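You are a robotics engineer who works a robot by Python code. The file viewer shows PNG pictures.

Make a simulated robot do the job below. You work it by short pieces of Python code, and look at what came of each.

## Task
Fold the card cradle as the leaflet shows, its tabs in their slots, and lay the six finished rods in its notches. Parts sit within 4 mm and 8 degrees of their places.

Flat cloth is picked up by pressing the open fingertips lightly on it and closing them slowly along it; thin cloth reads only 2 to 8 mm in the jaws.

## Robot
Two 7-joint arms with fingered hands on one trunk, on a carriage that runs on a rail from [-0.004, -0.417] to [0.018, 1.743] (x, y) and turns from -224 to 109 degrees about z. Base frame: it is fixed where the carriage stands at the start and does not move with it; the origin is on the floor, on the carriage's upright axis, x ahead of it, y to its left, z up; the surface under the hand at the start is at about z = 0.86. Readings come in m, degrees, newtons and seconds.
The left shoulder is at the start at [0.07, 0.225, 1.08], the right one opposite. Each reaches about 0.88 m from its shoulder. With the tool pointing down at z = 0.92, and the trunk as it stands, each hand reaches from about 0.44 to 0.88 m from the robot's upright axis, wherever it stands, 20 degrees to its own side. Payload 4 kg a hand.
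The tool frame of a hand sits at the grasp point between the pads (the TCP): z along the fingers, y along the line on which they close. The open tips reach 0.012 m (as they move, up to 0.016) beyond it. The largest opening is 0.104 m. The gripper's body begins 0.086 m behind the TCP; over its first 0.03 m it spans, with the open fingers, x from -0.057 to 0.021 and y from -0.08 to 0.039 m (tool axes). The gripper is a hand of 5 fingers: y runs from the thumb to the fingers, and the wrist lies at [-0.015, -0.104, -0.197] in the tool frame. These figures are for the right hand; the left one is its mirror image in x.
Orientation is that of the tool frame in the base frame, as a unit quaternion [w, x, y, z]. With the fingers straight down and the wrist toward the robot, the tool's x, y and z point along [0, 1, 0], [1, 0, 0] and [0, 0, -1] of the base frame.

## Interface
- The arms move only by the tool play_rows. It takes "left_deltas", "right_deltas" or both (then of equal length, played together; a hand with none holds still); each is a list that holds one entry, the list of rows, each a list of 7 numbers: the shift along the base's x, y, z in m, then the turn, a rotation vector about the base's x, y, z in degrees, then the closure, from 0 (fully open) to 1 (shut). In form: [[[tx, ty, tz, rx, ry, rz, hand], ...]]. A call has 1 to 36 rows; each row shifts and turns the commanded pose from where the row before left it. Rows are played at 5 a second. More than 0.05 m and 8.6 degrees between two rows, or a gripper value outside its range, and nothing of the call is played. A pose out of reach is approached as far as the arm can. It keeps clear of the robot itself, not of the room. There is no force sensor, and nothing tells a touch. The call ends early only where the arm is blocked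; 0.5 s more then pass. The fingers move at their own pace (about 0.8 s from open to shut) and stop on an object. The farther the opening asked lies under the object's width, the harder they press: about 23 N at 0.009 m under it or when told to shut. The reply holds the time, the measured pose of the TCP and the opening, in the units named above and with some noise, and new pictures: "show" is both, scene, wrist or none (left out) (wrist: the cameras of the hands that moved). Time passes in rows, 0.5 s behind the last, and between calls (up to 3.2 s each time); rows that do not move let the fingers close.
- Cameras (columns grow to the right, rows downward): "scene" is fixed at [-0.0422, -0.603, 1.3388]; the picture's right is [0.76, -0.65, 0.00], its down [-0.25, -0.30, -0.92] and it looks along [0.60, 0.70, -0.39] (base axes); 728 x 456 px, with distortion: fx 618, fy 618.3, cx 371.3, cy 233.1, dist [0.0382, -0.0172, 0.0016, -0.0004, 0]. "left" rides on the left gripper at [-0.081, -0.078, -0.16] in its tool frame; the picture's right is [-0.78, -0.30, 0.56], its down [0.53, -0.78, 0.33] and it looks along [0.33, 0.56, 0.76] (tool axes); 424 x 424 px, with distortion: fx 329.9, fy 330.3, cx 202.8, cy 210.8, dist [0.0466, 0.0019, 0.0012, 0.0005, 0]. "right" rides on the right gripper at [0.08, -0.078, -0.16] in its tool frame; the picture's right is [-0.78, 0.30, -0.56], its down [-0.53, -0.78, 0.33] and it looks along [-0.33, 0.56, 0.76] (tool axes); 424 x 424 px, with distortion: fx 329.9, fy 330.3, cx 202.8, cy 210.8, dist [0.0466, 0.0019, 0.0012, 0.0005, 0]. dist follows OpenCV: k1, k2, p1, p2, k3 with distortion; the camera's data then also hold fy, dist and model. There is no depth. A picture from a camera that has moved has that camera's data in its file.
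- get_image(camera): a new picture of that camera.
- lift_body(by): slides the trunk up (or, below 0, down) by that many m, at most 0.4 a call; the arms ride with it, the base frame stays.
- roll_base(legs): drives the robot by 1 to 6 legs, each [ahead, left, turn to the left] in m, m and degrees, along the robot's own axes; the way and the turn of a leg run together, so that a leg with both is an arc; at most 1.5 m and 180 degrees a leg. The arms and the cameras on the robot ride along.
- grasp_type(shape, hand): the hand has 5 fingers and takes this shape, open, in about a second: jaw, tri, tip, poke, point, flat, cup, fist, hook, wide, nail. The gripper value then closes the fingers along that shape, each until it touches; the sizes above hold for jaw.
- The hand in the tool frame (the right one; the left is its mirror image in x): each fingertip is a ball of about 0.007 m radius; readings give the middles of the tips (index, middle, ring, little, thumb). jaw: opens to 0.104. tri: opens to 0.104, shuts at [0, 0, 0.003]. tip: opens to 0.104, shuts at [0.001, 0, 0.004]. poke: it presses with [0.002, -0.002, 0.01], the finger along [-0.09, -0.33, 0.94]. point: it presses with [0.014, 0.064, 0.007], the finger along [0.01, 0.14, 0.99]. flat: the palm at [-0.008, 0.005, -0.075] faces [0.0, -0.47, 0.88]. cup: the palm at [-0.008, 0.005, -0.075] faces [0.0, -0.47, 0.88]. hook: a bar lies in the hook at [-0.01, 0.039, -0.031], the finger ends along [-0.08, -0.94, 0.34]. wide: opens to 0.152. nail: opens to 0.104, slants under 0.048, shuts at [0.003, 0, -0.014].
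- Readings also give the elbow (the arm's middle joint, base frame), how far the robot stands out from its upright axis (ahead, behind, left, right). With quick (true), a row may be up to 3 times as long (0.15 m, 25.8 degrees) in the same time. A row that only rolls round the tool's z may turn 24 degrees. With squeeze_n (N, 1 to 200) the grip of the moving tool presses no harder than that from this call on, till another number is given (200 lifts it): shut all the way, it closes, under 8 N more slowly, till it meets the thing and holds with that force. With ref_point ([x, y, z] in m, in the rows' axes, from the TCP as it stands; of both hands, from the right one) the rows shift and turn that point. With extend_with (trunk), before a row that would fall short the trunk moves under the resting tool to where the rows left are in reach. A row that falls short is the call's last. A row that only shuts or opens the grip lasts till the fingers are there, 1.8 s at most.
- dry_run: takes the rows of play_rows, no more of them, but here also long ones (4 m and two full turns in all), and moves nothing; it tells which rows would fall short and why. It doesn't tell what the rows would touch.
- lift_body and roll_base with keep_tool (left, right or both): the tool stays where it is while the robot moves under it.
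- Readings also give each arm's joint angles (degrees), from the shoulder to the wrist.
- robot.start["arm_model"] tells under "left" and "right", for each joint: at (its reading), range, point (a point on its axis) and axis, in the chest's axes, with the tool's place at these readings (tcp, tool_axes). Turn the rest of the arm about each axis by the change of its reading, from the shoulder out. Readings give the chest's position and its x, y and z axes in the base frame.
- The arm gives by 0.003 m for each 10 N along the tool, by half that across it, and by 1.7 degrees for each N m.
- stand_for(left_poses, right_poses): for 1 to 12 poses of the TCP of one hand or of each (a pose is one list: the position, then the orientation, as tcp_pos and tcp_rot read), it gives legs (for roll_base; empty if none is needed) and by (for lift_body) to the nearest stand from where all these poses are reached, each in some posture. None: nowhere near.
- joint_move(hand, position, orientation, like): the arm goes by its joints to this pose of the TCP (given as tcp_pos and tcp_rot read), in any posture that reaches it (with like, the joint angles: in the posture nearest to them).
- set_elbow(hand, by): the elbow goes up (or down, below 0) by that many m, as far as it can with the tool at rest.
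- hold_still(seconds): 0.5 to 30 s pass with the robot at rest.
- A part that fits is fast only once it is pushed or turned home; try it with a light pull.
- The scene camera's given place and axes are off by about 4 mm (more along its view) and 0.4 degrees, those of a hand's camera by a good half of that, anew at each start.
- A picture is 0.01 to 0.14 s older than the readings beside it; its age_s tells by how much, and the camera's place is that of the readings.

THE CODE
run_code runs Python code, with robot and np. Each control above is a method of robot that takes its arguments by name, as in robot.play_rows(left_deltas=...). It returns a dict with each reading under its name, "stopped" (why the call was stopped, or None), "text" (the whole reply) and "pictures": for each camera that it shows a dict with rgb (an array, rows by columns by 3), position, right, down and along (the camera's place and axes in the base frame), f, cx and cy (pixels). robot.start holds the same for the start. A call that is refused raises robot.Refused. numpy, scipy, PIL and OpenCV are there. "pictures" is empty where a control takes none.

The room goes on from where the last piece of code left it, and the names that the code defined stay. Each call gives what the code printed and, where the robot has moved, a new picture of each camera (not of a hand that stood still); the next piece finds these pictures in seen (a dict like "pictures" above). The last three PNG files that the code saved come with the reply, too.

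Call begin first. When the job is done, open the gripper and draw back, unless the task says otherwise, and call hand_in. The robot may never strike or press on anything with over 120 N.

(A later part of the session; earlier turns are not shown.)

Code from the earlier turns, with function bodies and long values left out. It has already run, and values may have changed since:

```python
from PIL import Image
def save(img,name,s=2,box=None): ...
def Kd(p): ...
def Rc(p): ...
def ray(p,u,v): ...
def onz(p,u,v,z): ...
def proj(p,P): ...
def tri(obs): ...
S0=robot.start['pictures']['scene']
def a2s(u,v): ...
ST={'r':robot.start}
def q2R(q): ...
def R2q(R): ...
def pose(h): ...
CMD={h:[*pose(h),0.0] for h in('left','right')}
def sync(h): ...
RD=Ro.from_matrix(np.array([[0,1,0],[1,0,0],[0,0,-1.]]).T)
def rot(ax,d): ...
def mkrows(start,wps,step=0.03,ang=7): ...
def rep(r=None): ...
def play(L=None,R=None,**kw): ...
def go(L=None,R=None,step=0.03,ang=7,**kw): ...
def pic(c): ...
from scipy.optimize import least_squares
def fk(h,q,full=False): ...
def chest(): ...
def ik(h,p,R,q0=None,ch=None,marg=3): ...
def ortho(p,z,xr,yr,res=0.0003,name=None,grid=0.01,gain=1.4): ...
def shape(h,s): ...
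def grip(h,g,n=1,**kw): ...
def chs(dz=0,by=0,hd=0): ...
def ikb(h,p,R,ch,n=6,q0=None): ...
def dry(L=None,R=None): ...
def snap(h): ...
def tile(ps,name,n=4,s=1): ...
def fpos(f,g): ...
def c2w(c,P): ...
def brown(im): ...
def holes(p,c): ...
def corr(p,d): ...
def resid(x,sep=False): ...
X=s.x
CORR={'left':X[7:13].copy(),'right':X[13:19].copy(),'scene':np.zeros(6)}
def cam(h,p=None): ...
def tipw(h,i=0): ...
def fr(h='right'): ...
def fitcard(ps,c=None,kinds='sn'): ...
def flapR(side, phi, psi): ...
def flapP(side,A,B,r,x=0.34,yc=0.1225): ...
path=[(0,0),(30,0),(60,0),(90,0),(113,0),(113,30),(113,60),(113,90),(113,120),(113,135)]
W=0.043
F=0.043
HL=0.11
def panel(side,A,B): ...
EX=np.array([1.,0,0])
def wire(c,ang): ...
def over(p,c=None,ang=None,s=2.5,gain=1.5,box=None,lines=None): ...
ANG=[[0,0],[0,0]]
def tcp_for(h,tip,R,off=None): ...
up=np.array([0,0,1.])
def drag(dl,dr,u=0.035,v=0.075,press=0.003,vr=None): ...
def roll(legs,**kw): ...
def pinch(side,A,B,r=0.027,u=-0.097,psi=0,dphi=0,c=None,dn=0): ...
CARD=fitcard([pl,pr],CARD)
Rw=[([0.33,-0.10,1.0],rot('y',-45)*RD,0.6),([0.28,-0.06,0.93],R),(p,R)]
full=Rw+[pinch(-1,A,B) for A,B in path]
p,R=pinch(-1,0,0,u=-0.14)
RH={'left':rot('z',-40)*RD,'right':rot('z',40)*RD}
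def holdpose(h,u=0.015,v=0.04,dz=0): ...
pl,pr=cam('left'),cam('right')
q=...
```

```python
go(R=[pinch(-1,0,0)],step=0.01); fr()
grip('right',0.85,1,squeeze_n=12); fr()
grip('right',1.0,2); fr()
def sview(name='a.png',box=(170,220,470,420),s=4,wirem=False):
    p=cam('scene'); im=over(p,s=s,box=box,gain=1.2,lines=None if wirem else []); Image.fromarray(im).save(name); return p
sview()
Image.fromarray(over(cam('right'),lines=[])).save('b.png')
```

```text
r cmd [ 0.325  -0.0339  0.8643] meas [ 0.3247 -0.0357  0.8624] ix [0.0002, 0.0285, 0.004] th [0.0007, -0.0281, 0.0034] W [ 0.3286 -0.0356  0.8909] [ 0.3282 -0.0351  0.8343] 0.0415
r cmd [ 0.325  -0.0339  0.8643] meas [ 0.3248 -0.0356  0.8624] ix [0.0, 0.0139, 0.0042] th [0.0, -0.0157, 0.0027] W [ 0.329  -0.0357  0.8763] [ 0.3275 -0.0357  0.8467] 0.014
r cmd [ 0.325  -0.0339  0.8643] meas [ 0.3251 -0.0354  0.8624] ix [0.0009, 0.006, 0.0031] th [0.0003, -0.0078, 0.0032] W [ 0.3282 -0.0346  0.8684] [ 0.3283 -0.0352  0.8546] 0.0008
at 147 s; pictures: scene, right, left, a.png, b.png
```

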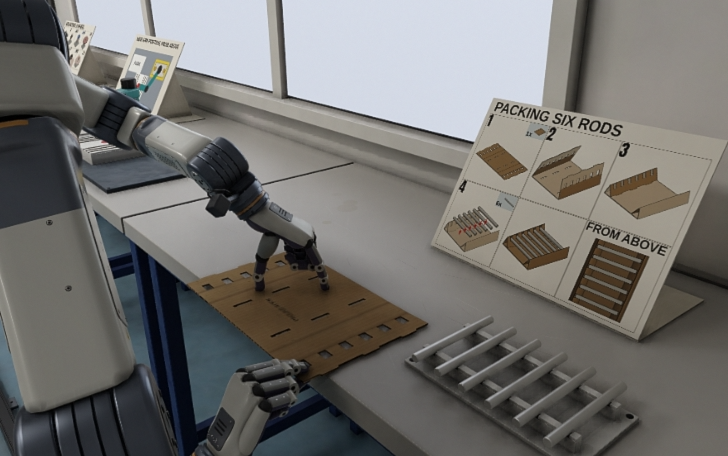

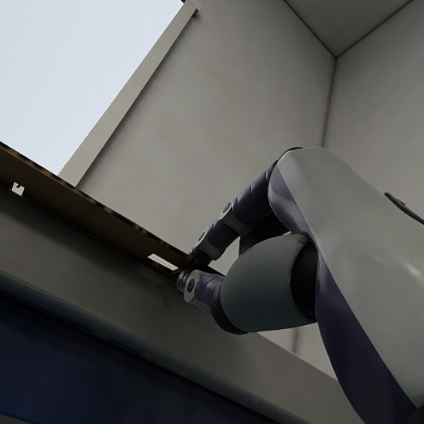

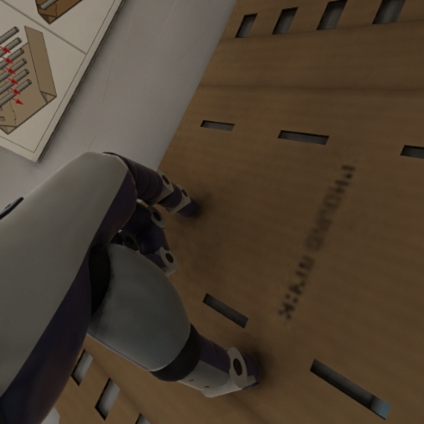

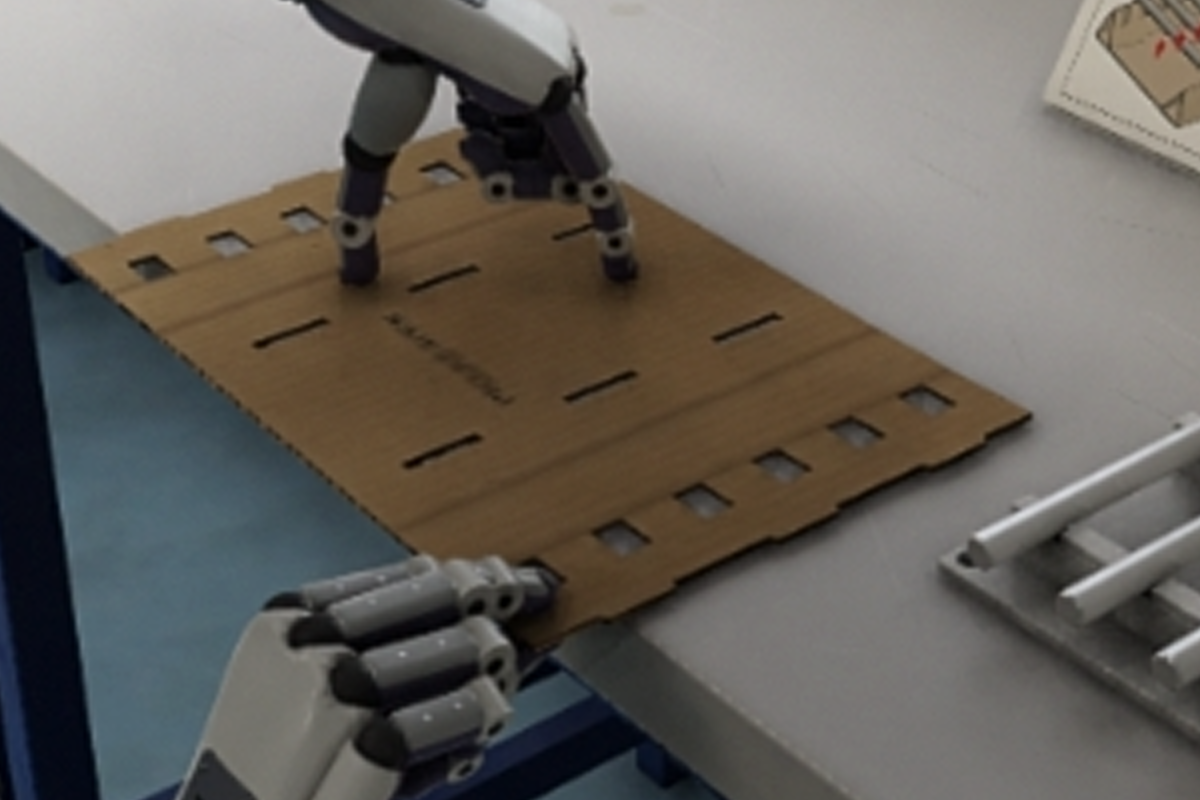

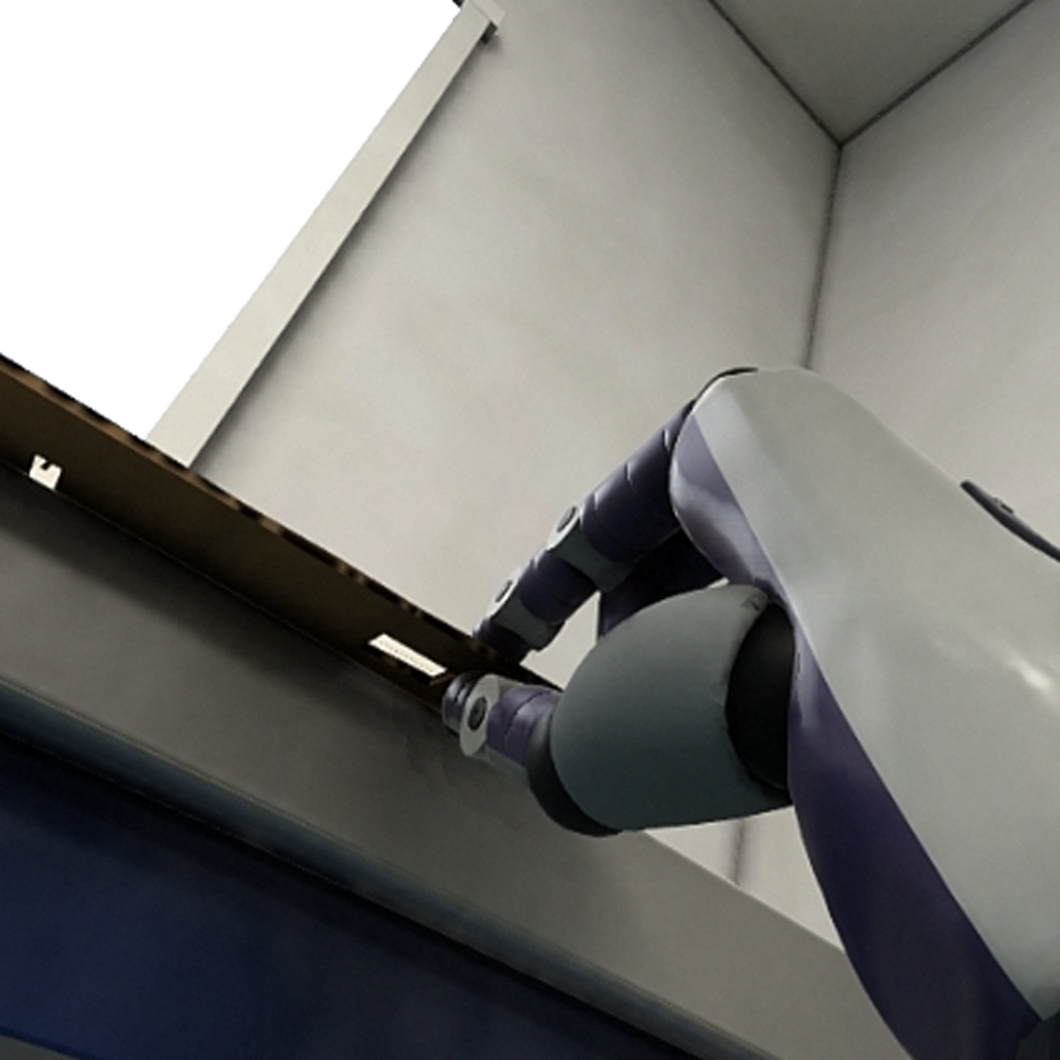

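```python
fr('left')
def fold(side,seq,**kw):
    wps=[pinch(side,A,B,**kw)+(None,1) for A,B in seq]
    return go(**{'R' if side<0 else 'L':wps})
def lin(a,b,st=4):
    a=np.array(a,float);b=np.array(b,float); n=int(np.ceil(max(abs(b-a).max(),abs((b-a).sum()))/st))
    return [tuple(a+(b-a)*(i+1)/n) for i in range(n)]
fold(-1,lin((0,0),(45,4))); fr(); fr('left')
ANG[0]=[45,4]; sview(wirem=True)
Image.fromarray(over(cam('right'))).save('b.png')
```

```text
l cmd [0.4459 0.1641 0.8683] meas [0.4458 0.1641 0.8719] ix [-0.0001, 0.0508, 0.005] th [-0.0013, -0.0539, 0.0021] W [0.4848 0.1315 0.8673] [0.4036 0.1976 0.8694] 0.0874
r cmd [ 0.3255 -0.0102  0.9152] meas [ 0.325  -0.0117  0.9147] ix [0.0023, 0.0044, 0.0023] th [0.0003, -0.0078, 0.0032] W [ 0.3274 -0.0069  0.9159] [ 0.3281 -0.0175  0.9094] 0.0012
l cmd [0.4459 0.1641 0.8683] meas [0.4487 0.164  0.8735] ix [-0.0004, 0.0518, 0.0029] th [-0.0022, -0.0558, 0.0004] W [0.4882 0.1305 0.8713] [0.4045 0.1981 0.8723] 0.086
at 153 s; pictures: scene, right, a.png, b.png
```

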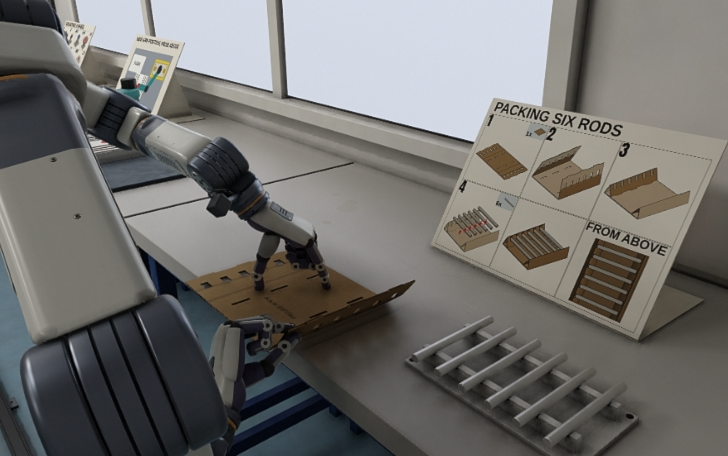

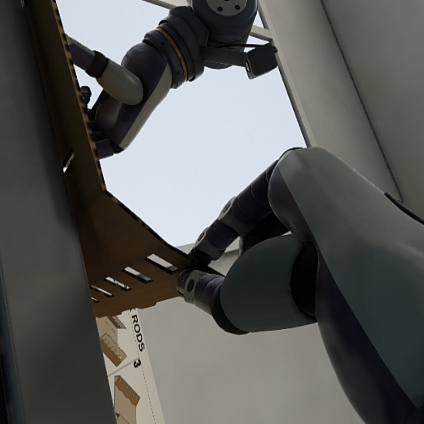

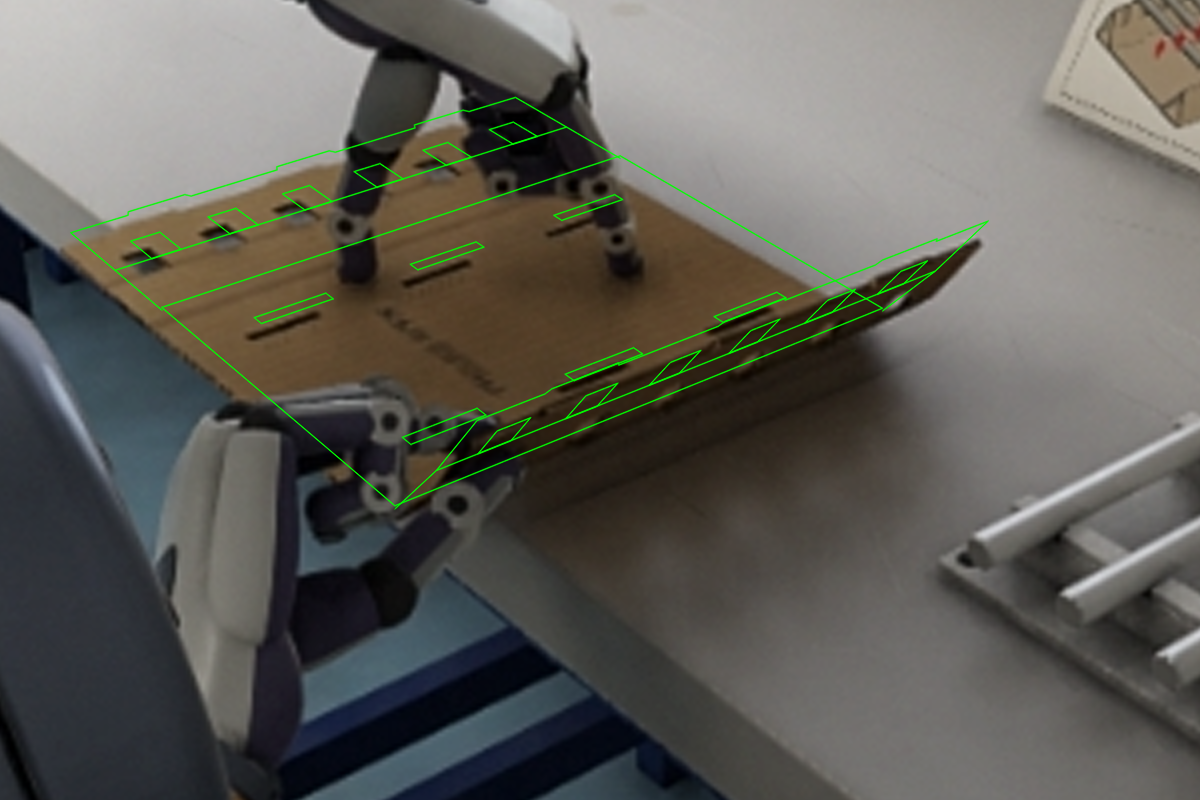

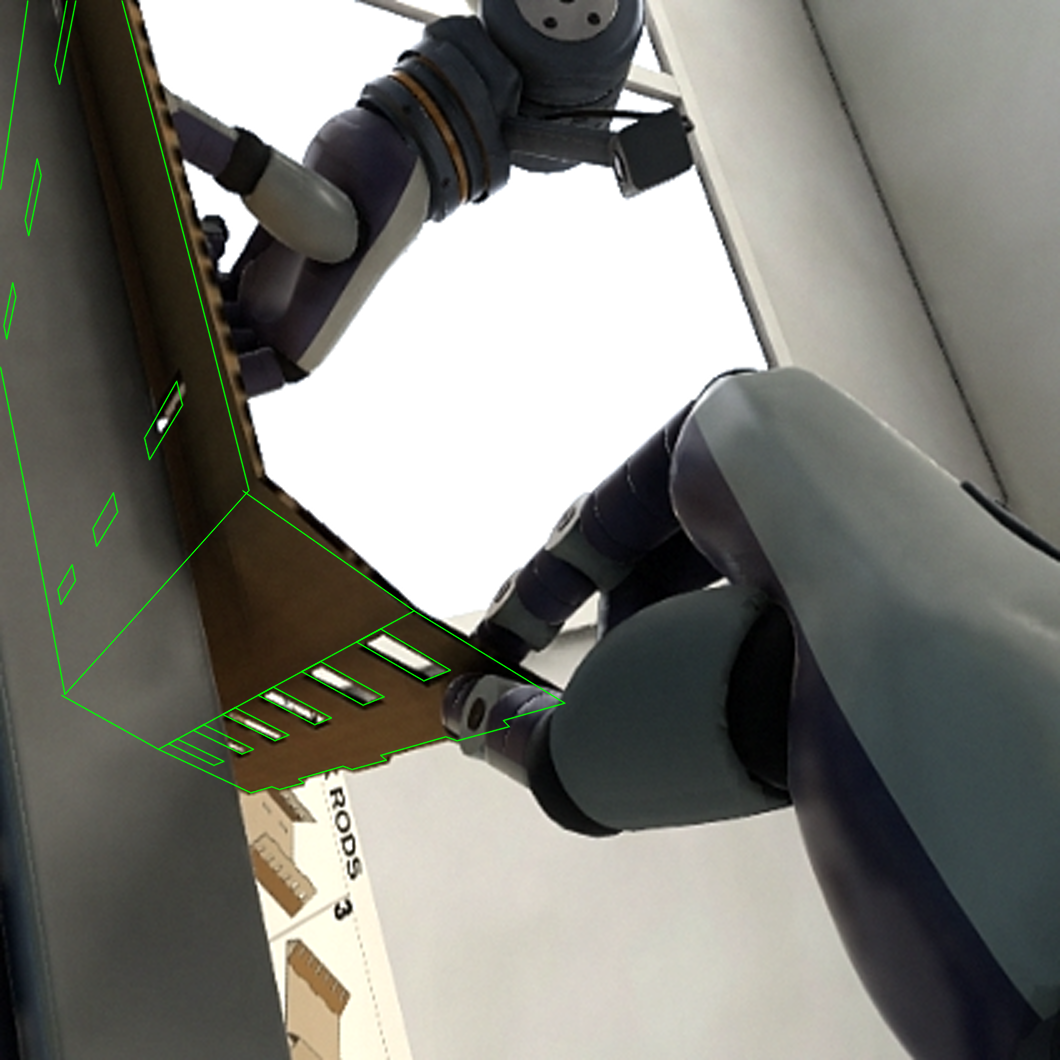

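```python
# calibrate the scene camera on the first picture
def cal_scene():
    c=X[:4].copy(); d=np.zeros(6)
    pts=[((70,238),[-HL,0.176,0]),((487,94),[HL,0.176,0]),((1040,370),[HL,-0.176,0]),((595,598),[-HL,-0.176,0]),((305,303),[-.07,.0565,0]),((447,248),[0,.0565,0]),((578,198),[.07,.0565,0]),((473,412),[-.07,-.0565,0]),((618,348),[0,-.0565,0]),((750,290),[.07,-.0565,0])]
    f=lambda d: np.r_[(proj(corr(S0,d),[c2w(c,P) for _,P in pts])-[a2s(*uv) for uv,_ in pts]).ravel(),d[:3]/8,d[3:]/0.8]
    s=least_squares(f,d); print(s.x,s.fun[:-6].std()); return s.x
CORR['scene']=cal_scene()
go(L=[(CMD['left'][0]-0.003*up,None)]); fr('left')
fold(-1,lin((45,4),(90,6))); fr(); fr('left')
ANG[0]=[90,6]; sview(wirem=True)
Image.fromarray(over(cam('right'))).save('b.png')
```

```text
[-3.3715 -4.4009  1.2316  0.2338  0.3364  0.438 ] 0.3423506715730343
l cmd [0.4459 0.1641 0.8653] meas [0.4484 0.1632 0.8719] ix [0.0, 0.0508, 0.0038] th [-0.0022, -0.0558, 0.0004] W [0.4876 0.1308 0.8689] [0.404  0.1971 0.8706] 0.0854
r cmd [0.3269 0.042  0.933 ] meas [0.3257 0.0397 0.9315] ix [0.0024, 0.0054, 0.0044] th [0.0008, -0.0051, 0.0015] W [0.3302 0.0447 0.9285] [0.3271 0.0345 0.9313] 0.0009
l cmd [0.4459 0.1641 0.8653] meas [0.4482 0.1637 0.872 ] ix [-0.0014, 0.0512, 0.0038] th [-0.0022, -0.0558, 0.0004] W [0.4868 0.13   0.8689] [0.4038 0.1976 0.8708] 0.0849
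at 160 s; pictures: scene, right, a.png, b.png
```

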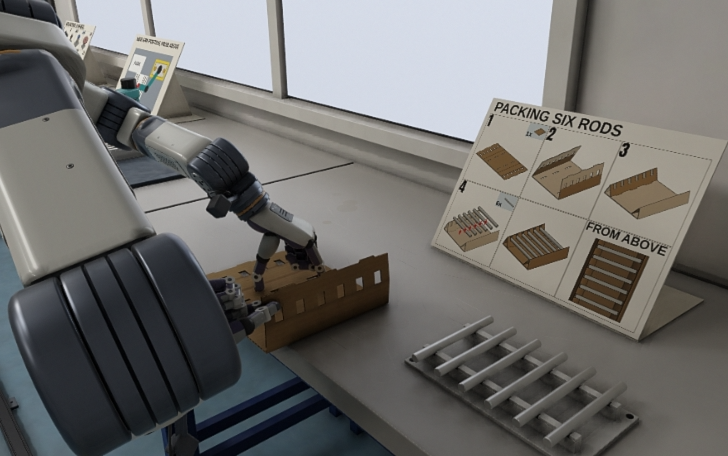

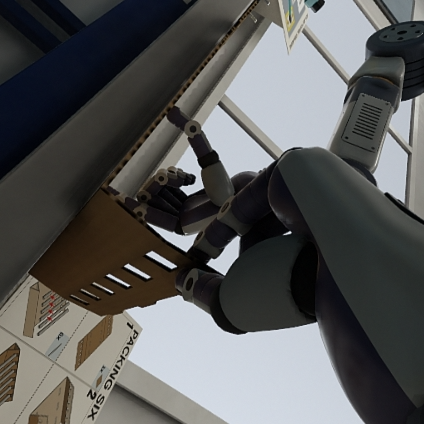

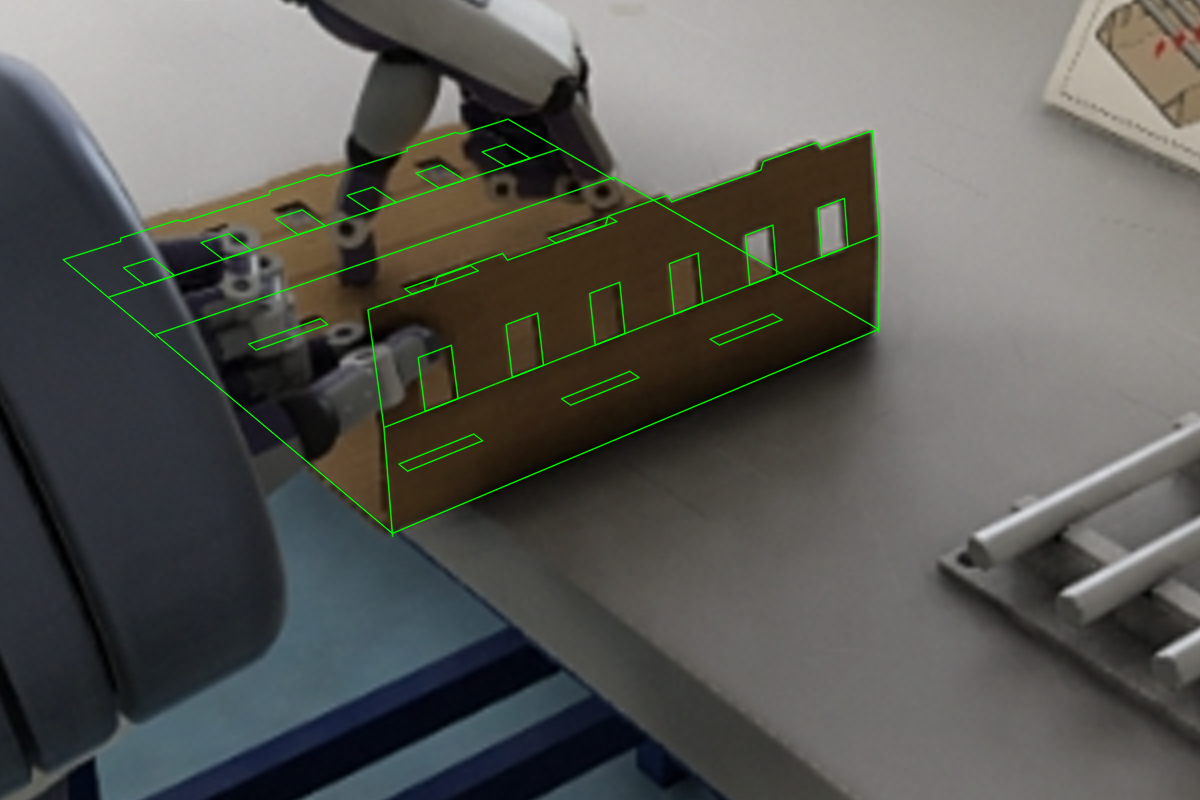

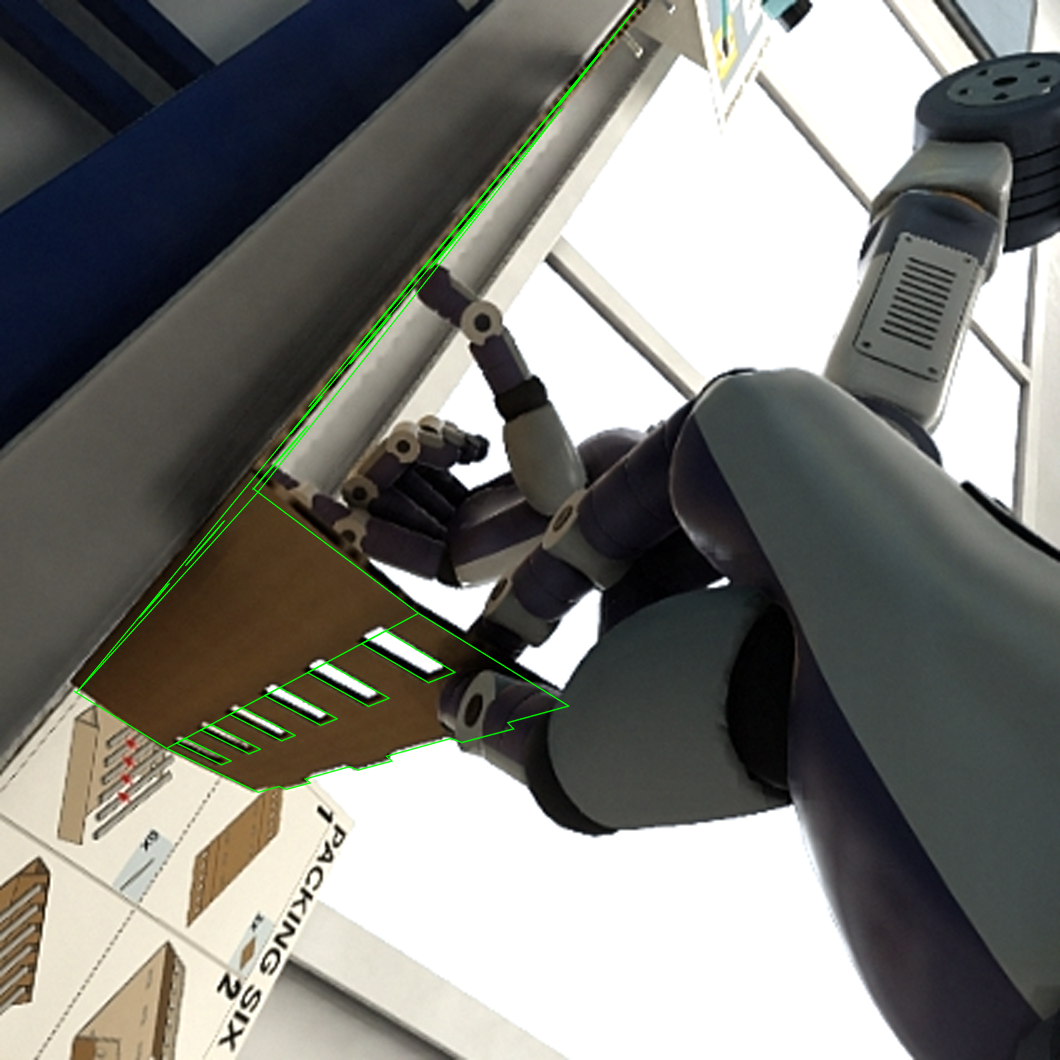

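```python
fold(-1,lin((90,6),(128,6))); fr(); fr('left')
ANG[0]=[128,6]; a=over(cam('right'),s=2)
robot.hold_still(seconds=1.0)
fold(-1,lin((128,6),(112,4)))
grip('right',0.5,2); fr()
ANG[0]=[112,4]; b=over(cam('right'),s=2)
Image.fromarray(np.hstack([a,b])).save('b.png'); sview(wirem=True)
```

```text
r cmd [0.3279 0.0844 0.915 ] meas [0.3283 0.0822 0.9158] ix [0.0024, 0.0054, 0.0044] th [0.0008, -0.0051, 0.0015] W [0.3328 0.0843 0.9103] [0.3297 0.078  0.9188] 0.0008
l cmd [0.4459 0.1641 0.8653] meas [0.446  0.163  0.8715] ix [0.0, 0.0622, 0.0014] th [-0.002, -0.0547, 0.0013] W [0.4937 0.1231 0.8697] [0.4028 0.1966 0.8706] 0.0922
r cmd [0.3275 0.0672 0.9265] meas [0.327  0.0656 0.9253] ix [0.0003, 0.0332, 0.003] th [0.0006, -0.0341, 0.0027] W [0.3307 0.0951 0.9103] [0.329  0.0347 0.9399] 0.052
at 172 s; pictures: scene, right, b.png, a.png
```

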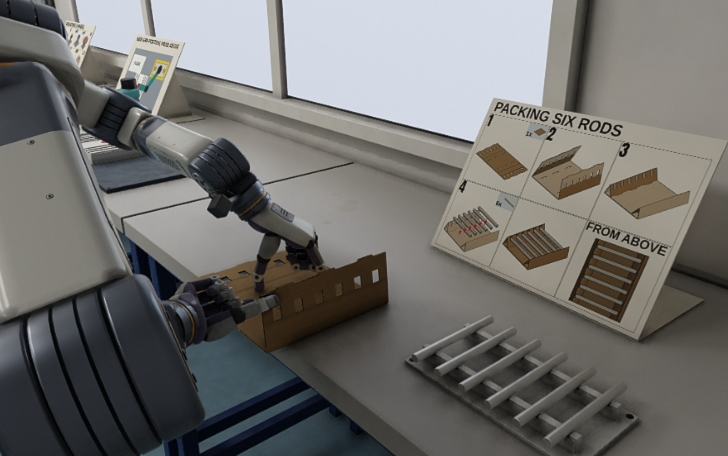

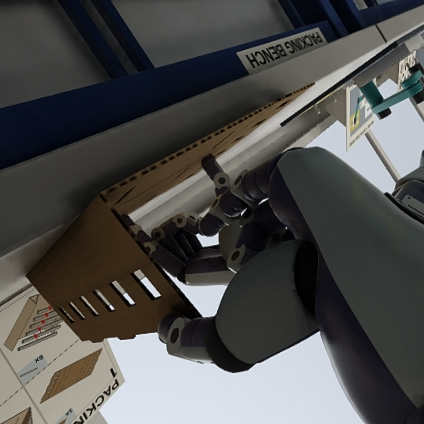

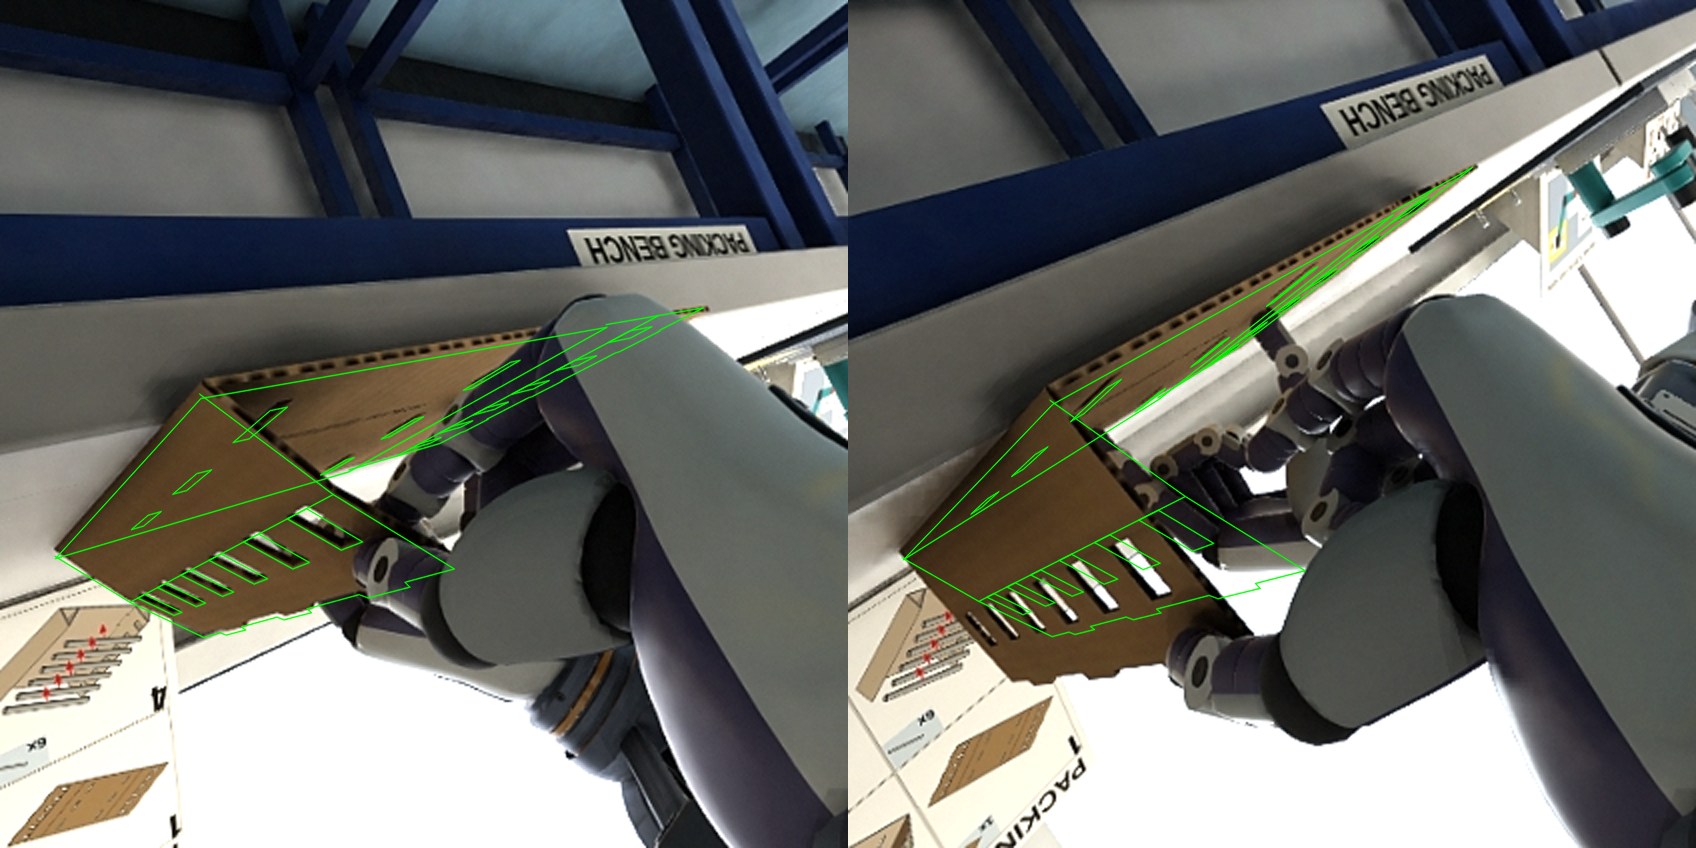

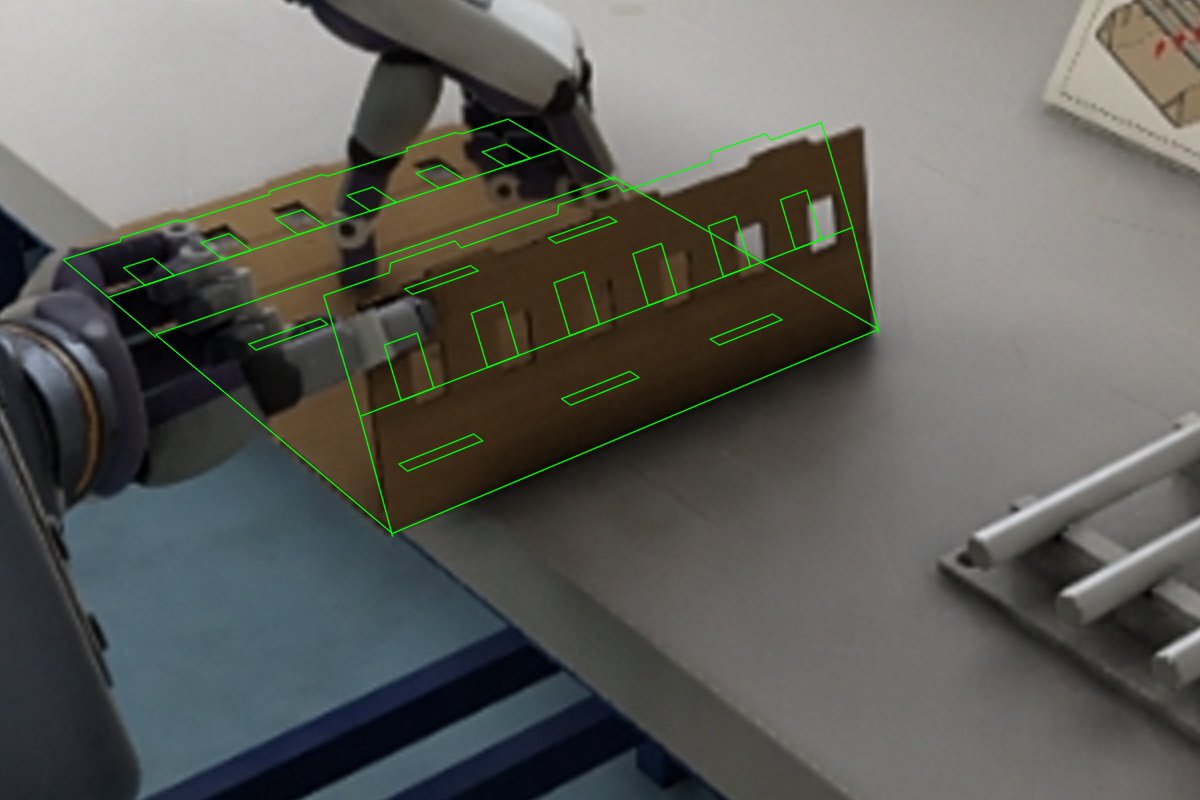

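```python
fold(-1,lin((112,4),(88,0)))
def fitang(p,side,pts,x0=None,c=None):
    # pts: list of (kind,u,uv); kind 'B' crease B, 'T' flap edge
    c=CARD if c is None else c
    def f(x):
        o,dw,df,nw,nf=panel(side,*x)
        return np.concatenate([proj(p,c2w(c,o+W*dw+(F*df if k=='T' else 0)+u*EX))[0]-uv for k,u,uv in pts])
    s=least_squares(f,x0 or ANG[(side+1)//2]); return s.x,s.fun
ANG[0]=[90,0]
Image.fromarray(over(cam('right'))).save('b.png'); sview(wirem=True)
```

```text
at 177 s; pictures: scene, right, b.png, a.png
```

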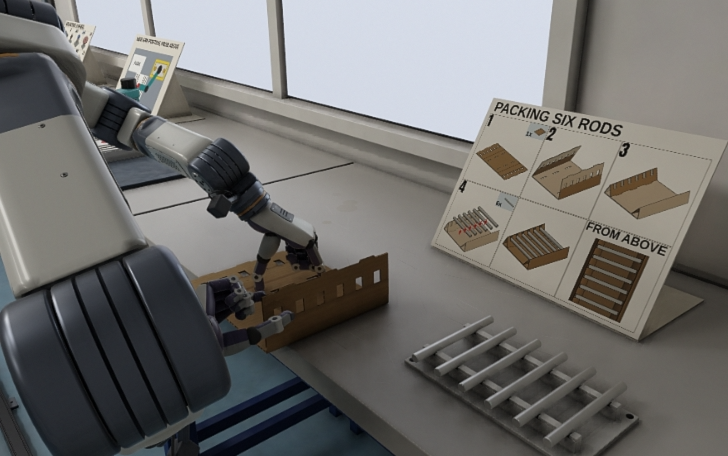

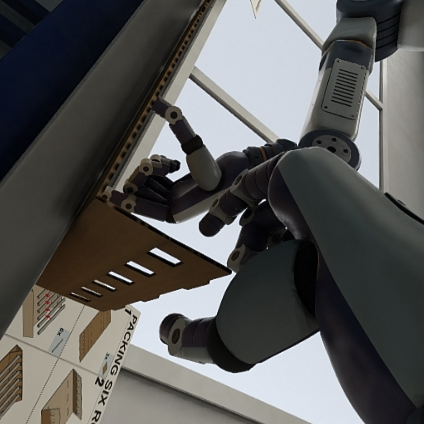

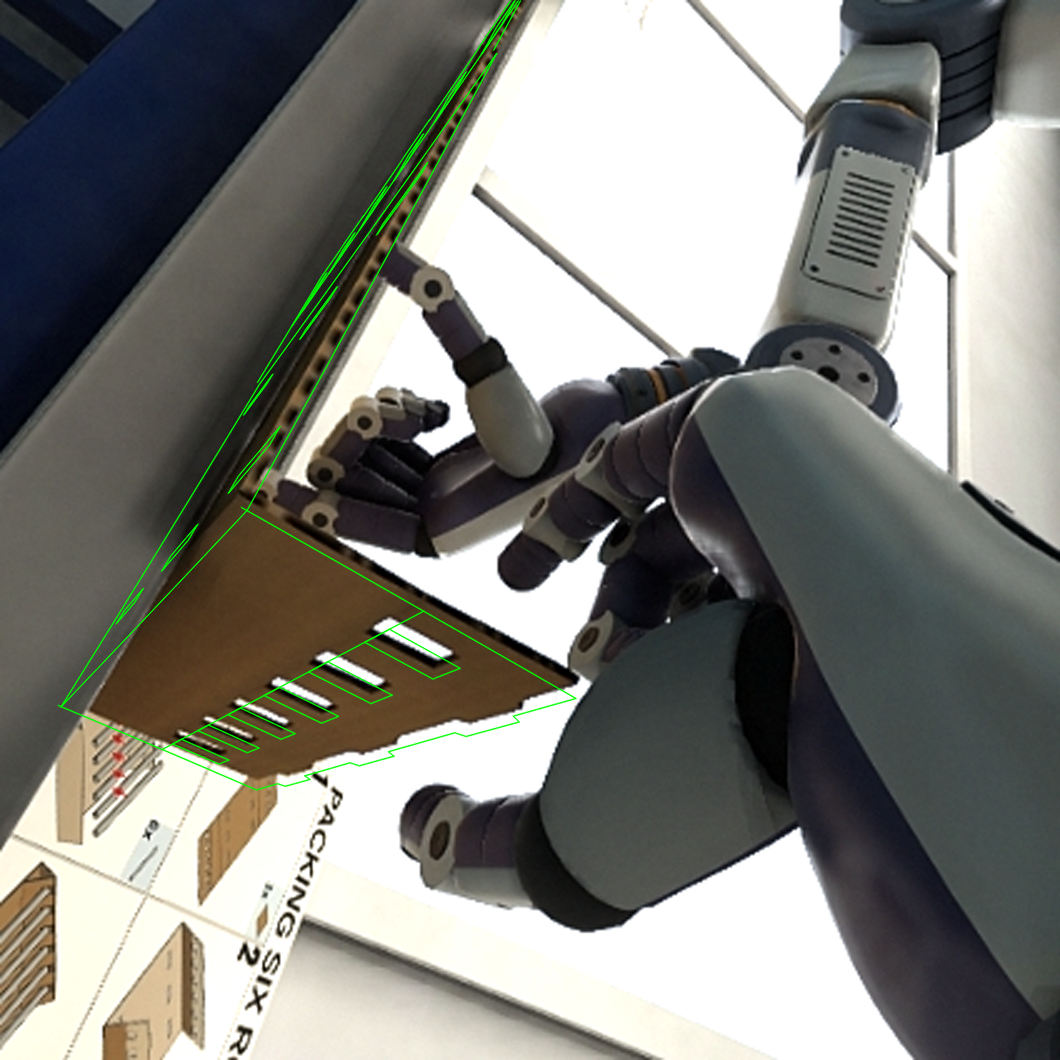

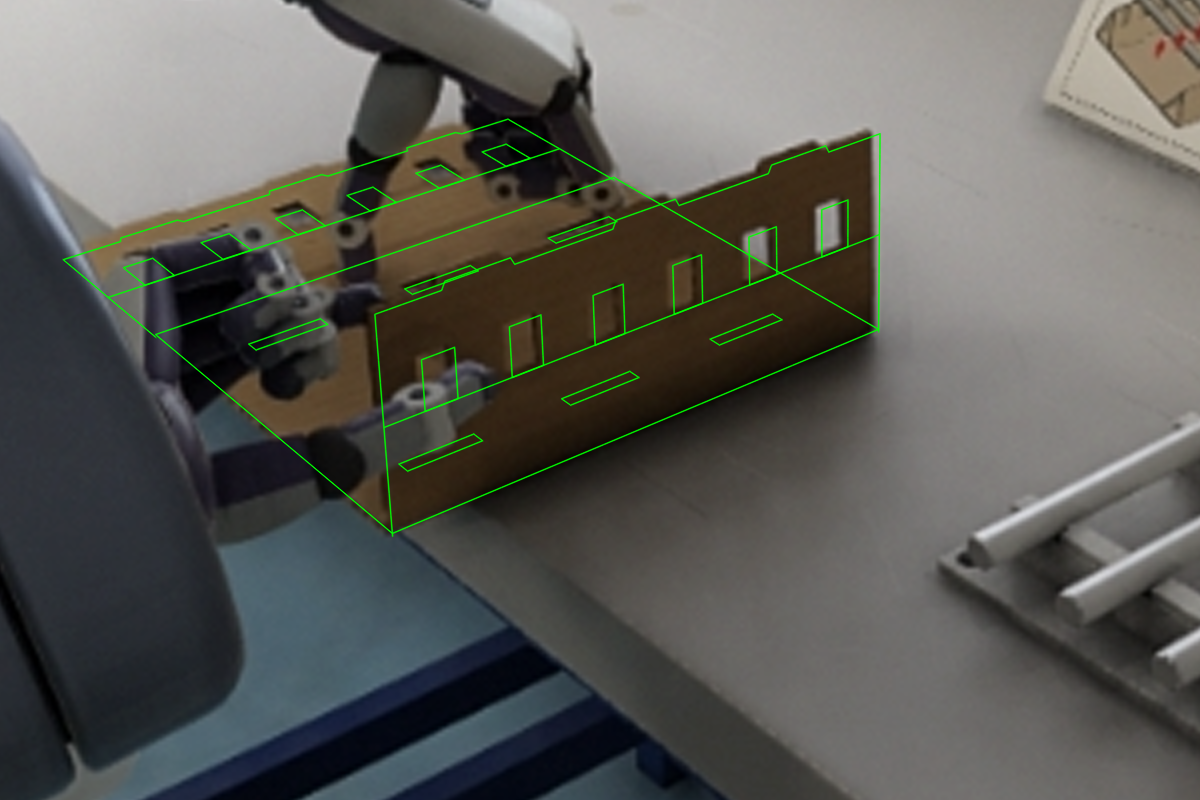

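```python
fold(-1,lin((88,0),(93,0)))
RH={'left':rot('z',-20)*RD,'right':rot('z',20)*RD}
go(L=[(CMD['left'][0]+0.02*up,None)]); go(L=[holdpose('left',u=0.02,v=0.055,dz=0.015)]); go(L=[holdpose('left',u=0.02,v=0.055,dz=-0.007)],step=0.005); fr('left')
dry(R=[pinch(-1,A,4) for A in (110,125,140,155)])
grip('right',0.85,1); grip('right',1.0,2); fr()
fold(-1,lin((93,0),(155,4))); fr(); fr('left')
ANG[0]=[155,4]; Image.fromarray(over(cam('right'))).save('b.png'); sview(wirem=True)
```

```text
l cmd [0.4513 0.179  0.8663] meas [0.4513 0.1789 0.8691] ix [0.0005, 0.0585, 0.0023] th [-0.0005, -0.0601, 0.0015] W [0.5065 0.1596 0.8669] [0.3946 0.1988 0.8675] 0.1018
every row is in reach
right fingertips at the last pose, as now bent (base frame): [[0.333, 0.114, 0.856], [0.281, 0.11, 0.894], [0.275, 0.124, 0.903], [0.268, 0.134, 0.908], [0.332, 0.09, 0.919]]
r cmd [0.3269 0.0428 0.9331] meas [0.3278 0.0424 0.932 ] ix [0.0007, 0.0062, 0.0038] th [-0.0001, -0.006, 0.0028] W [0.3317 0.0485 0.931 ] [0.3305 0.0364 0.9324] 0.0
r cmd [0.3284 0.1029 0.8887] meas [0.3297 0.1015 0.889 ] ix [0.0054, 0.0036, 0.0036] th [0.0014, -0.007, 0.003] W [0.3332 0.0976 0.8837] [0.3326 0.0977 0.8951] 0.0
l cmd [0.4513 0.179  0.8663] meas [0.4501 0.1784 0.8708] ix [0.0002, 0.0615, 0.0011] th [-0.0001, -0.0586, 0.0013] W [0.508  0.1576 0.8694] [0.395  0.1983 0.8698] 0.0955
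at 192 s; pictures: scene, right, left, b.png, a.png
```

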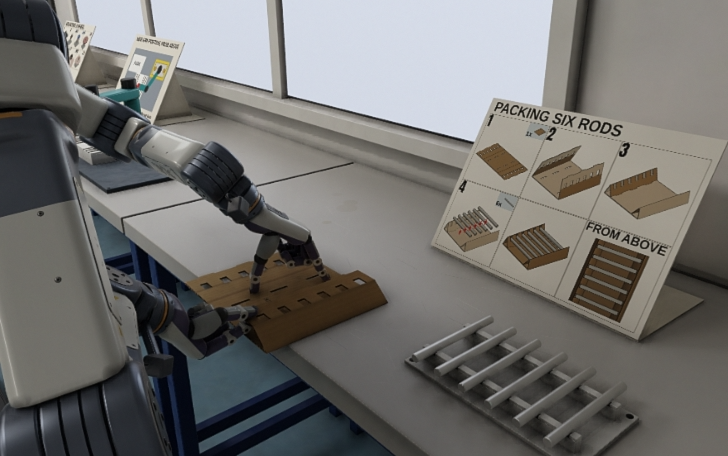

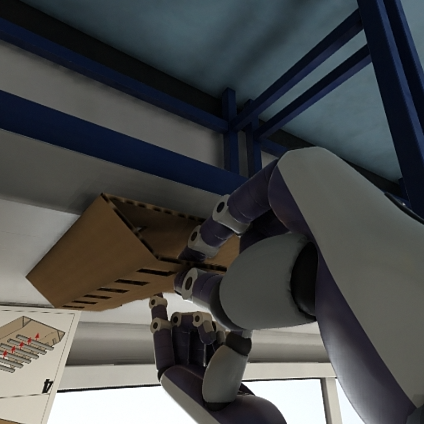

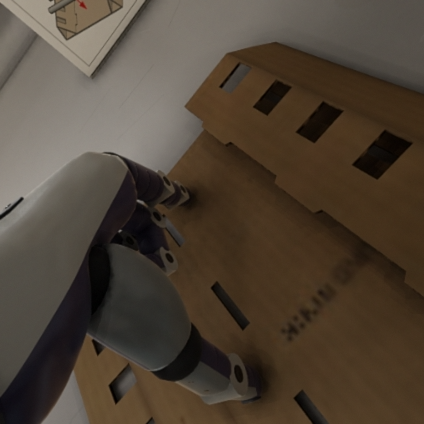

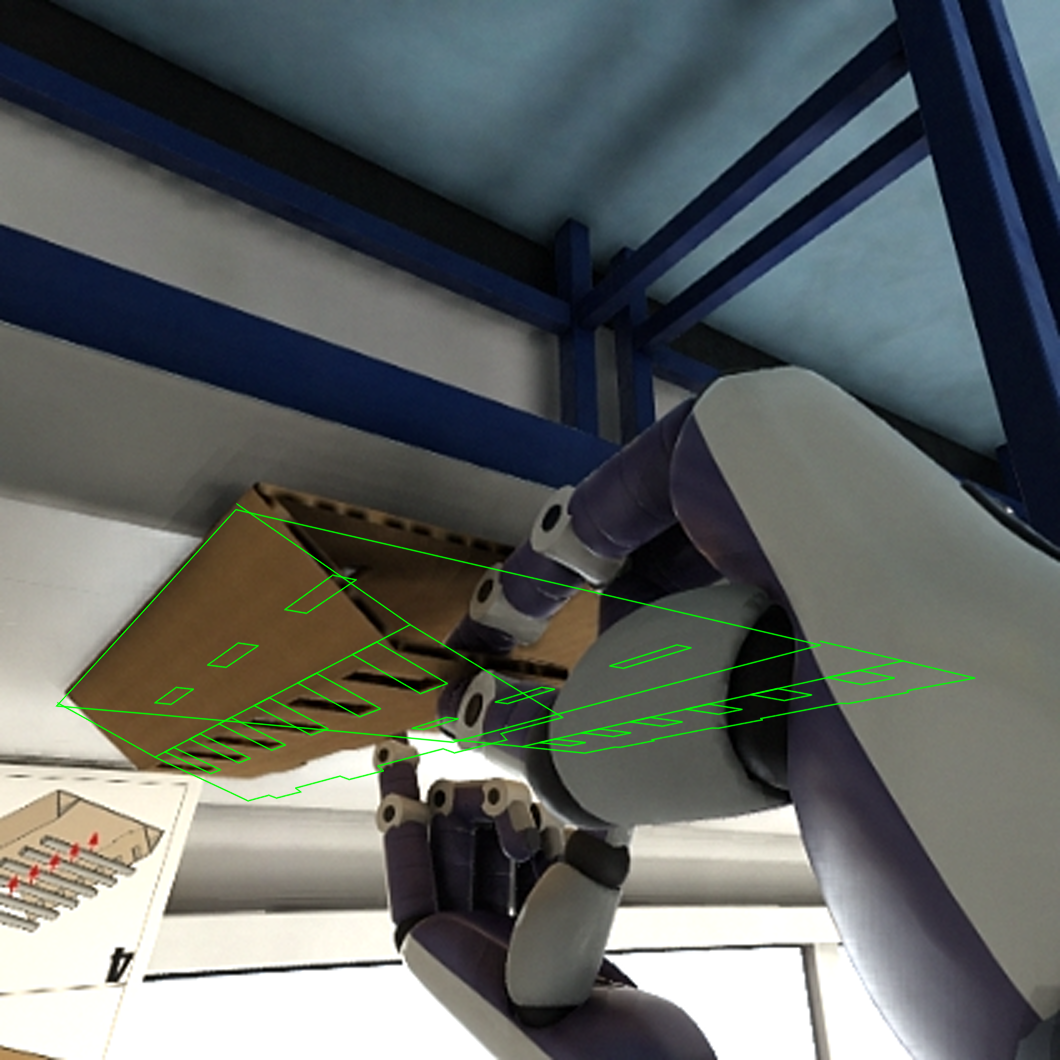

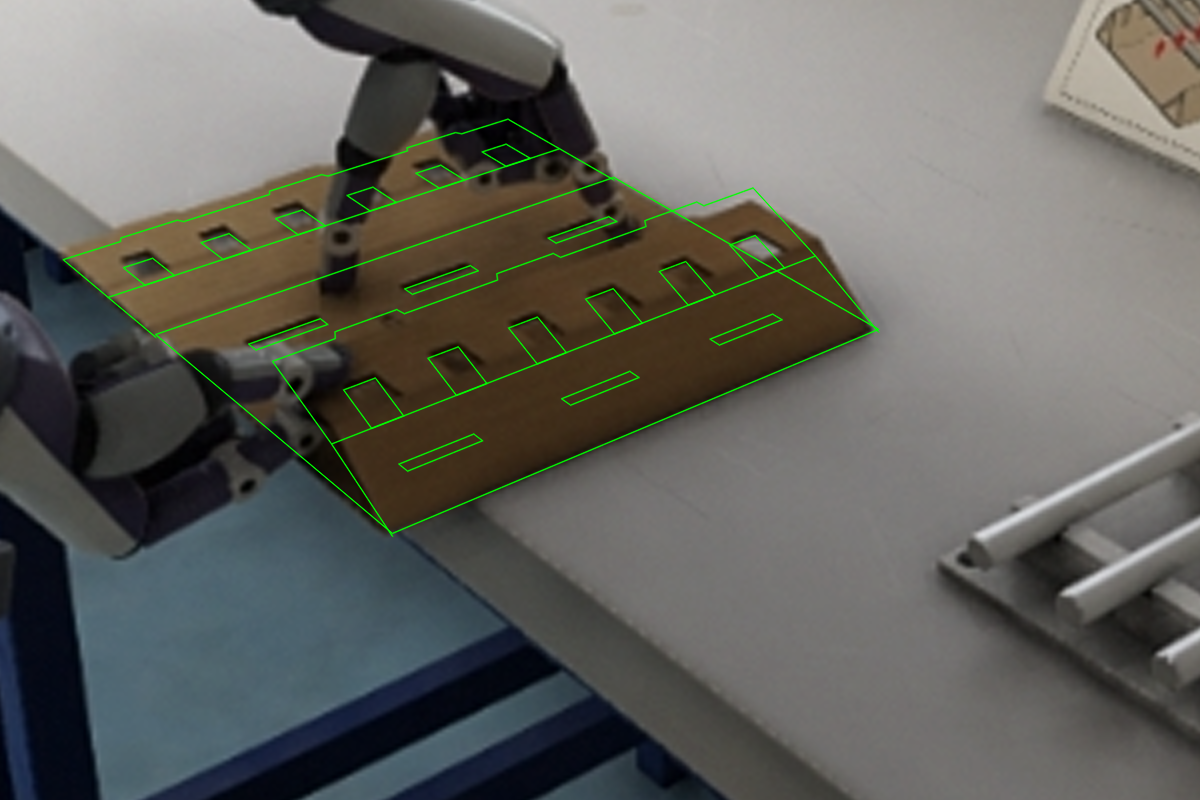

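```python
def s4(u,v,box=(170,220),s=4): return np.array([box[0]+(u+.5)/s-.5,box[1]+(v+.5)/s-.5])
def h25(u,v,s=2.5): return np.array([(u+.5)/s-.5,(v+.5)/s-.5])
ps=cam('scene')
print(fitang(ps,-1,[('B',HL,s4(822,243)),('T',HL,s4(752,200))]))
pl=cam('left')
print(fitang(pl,-1,[('B',HL,np.array([227,53])),('T',HL,np.array([185,106]))]))
Image.fromarray(over(pl,ang=[[141,40],[0,0]])).save('b.png')
```

```text
(array([144.6052,  30.8988]), array([-0.2162,  0.2464,  0.6574,  0.0272]))
(array([143.821,  34.5  ]), array([ 0.8707,  0.9107,  1.2715, -1.2049]))
at 194 s; pictures: b.png
```

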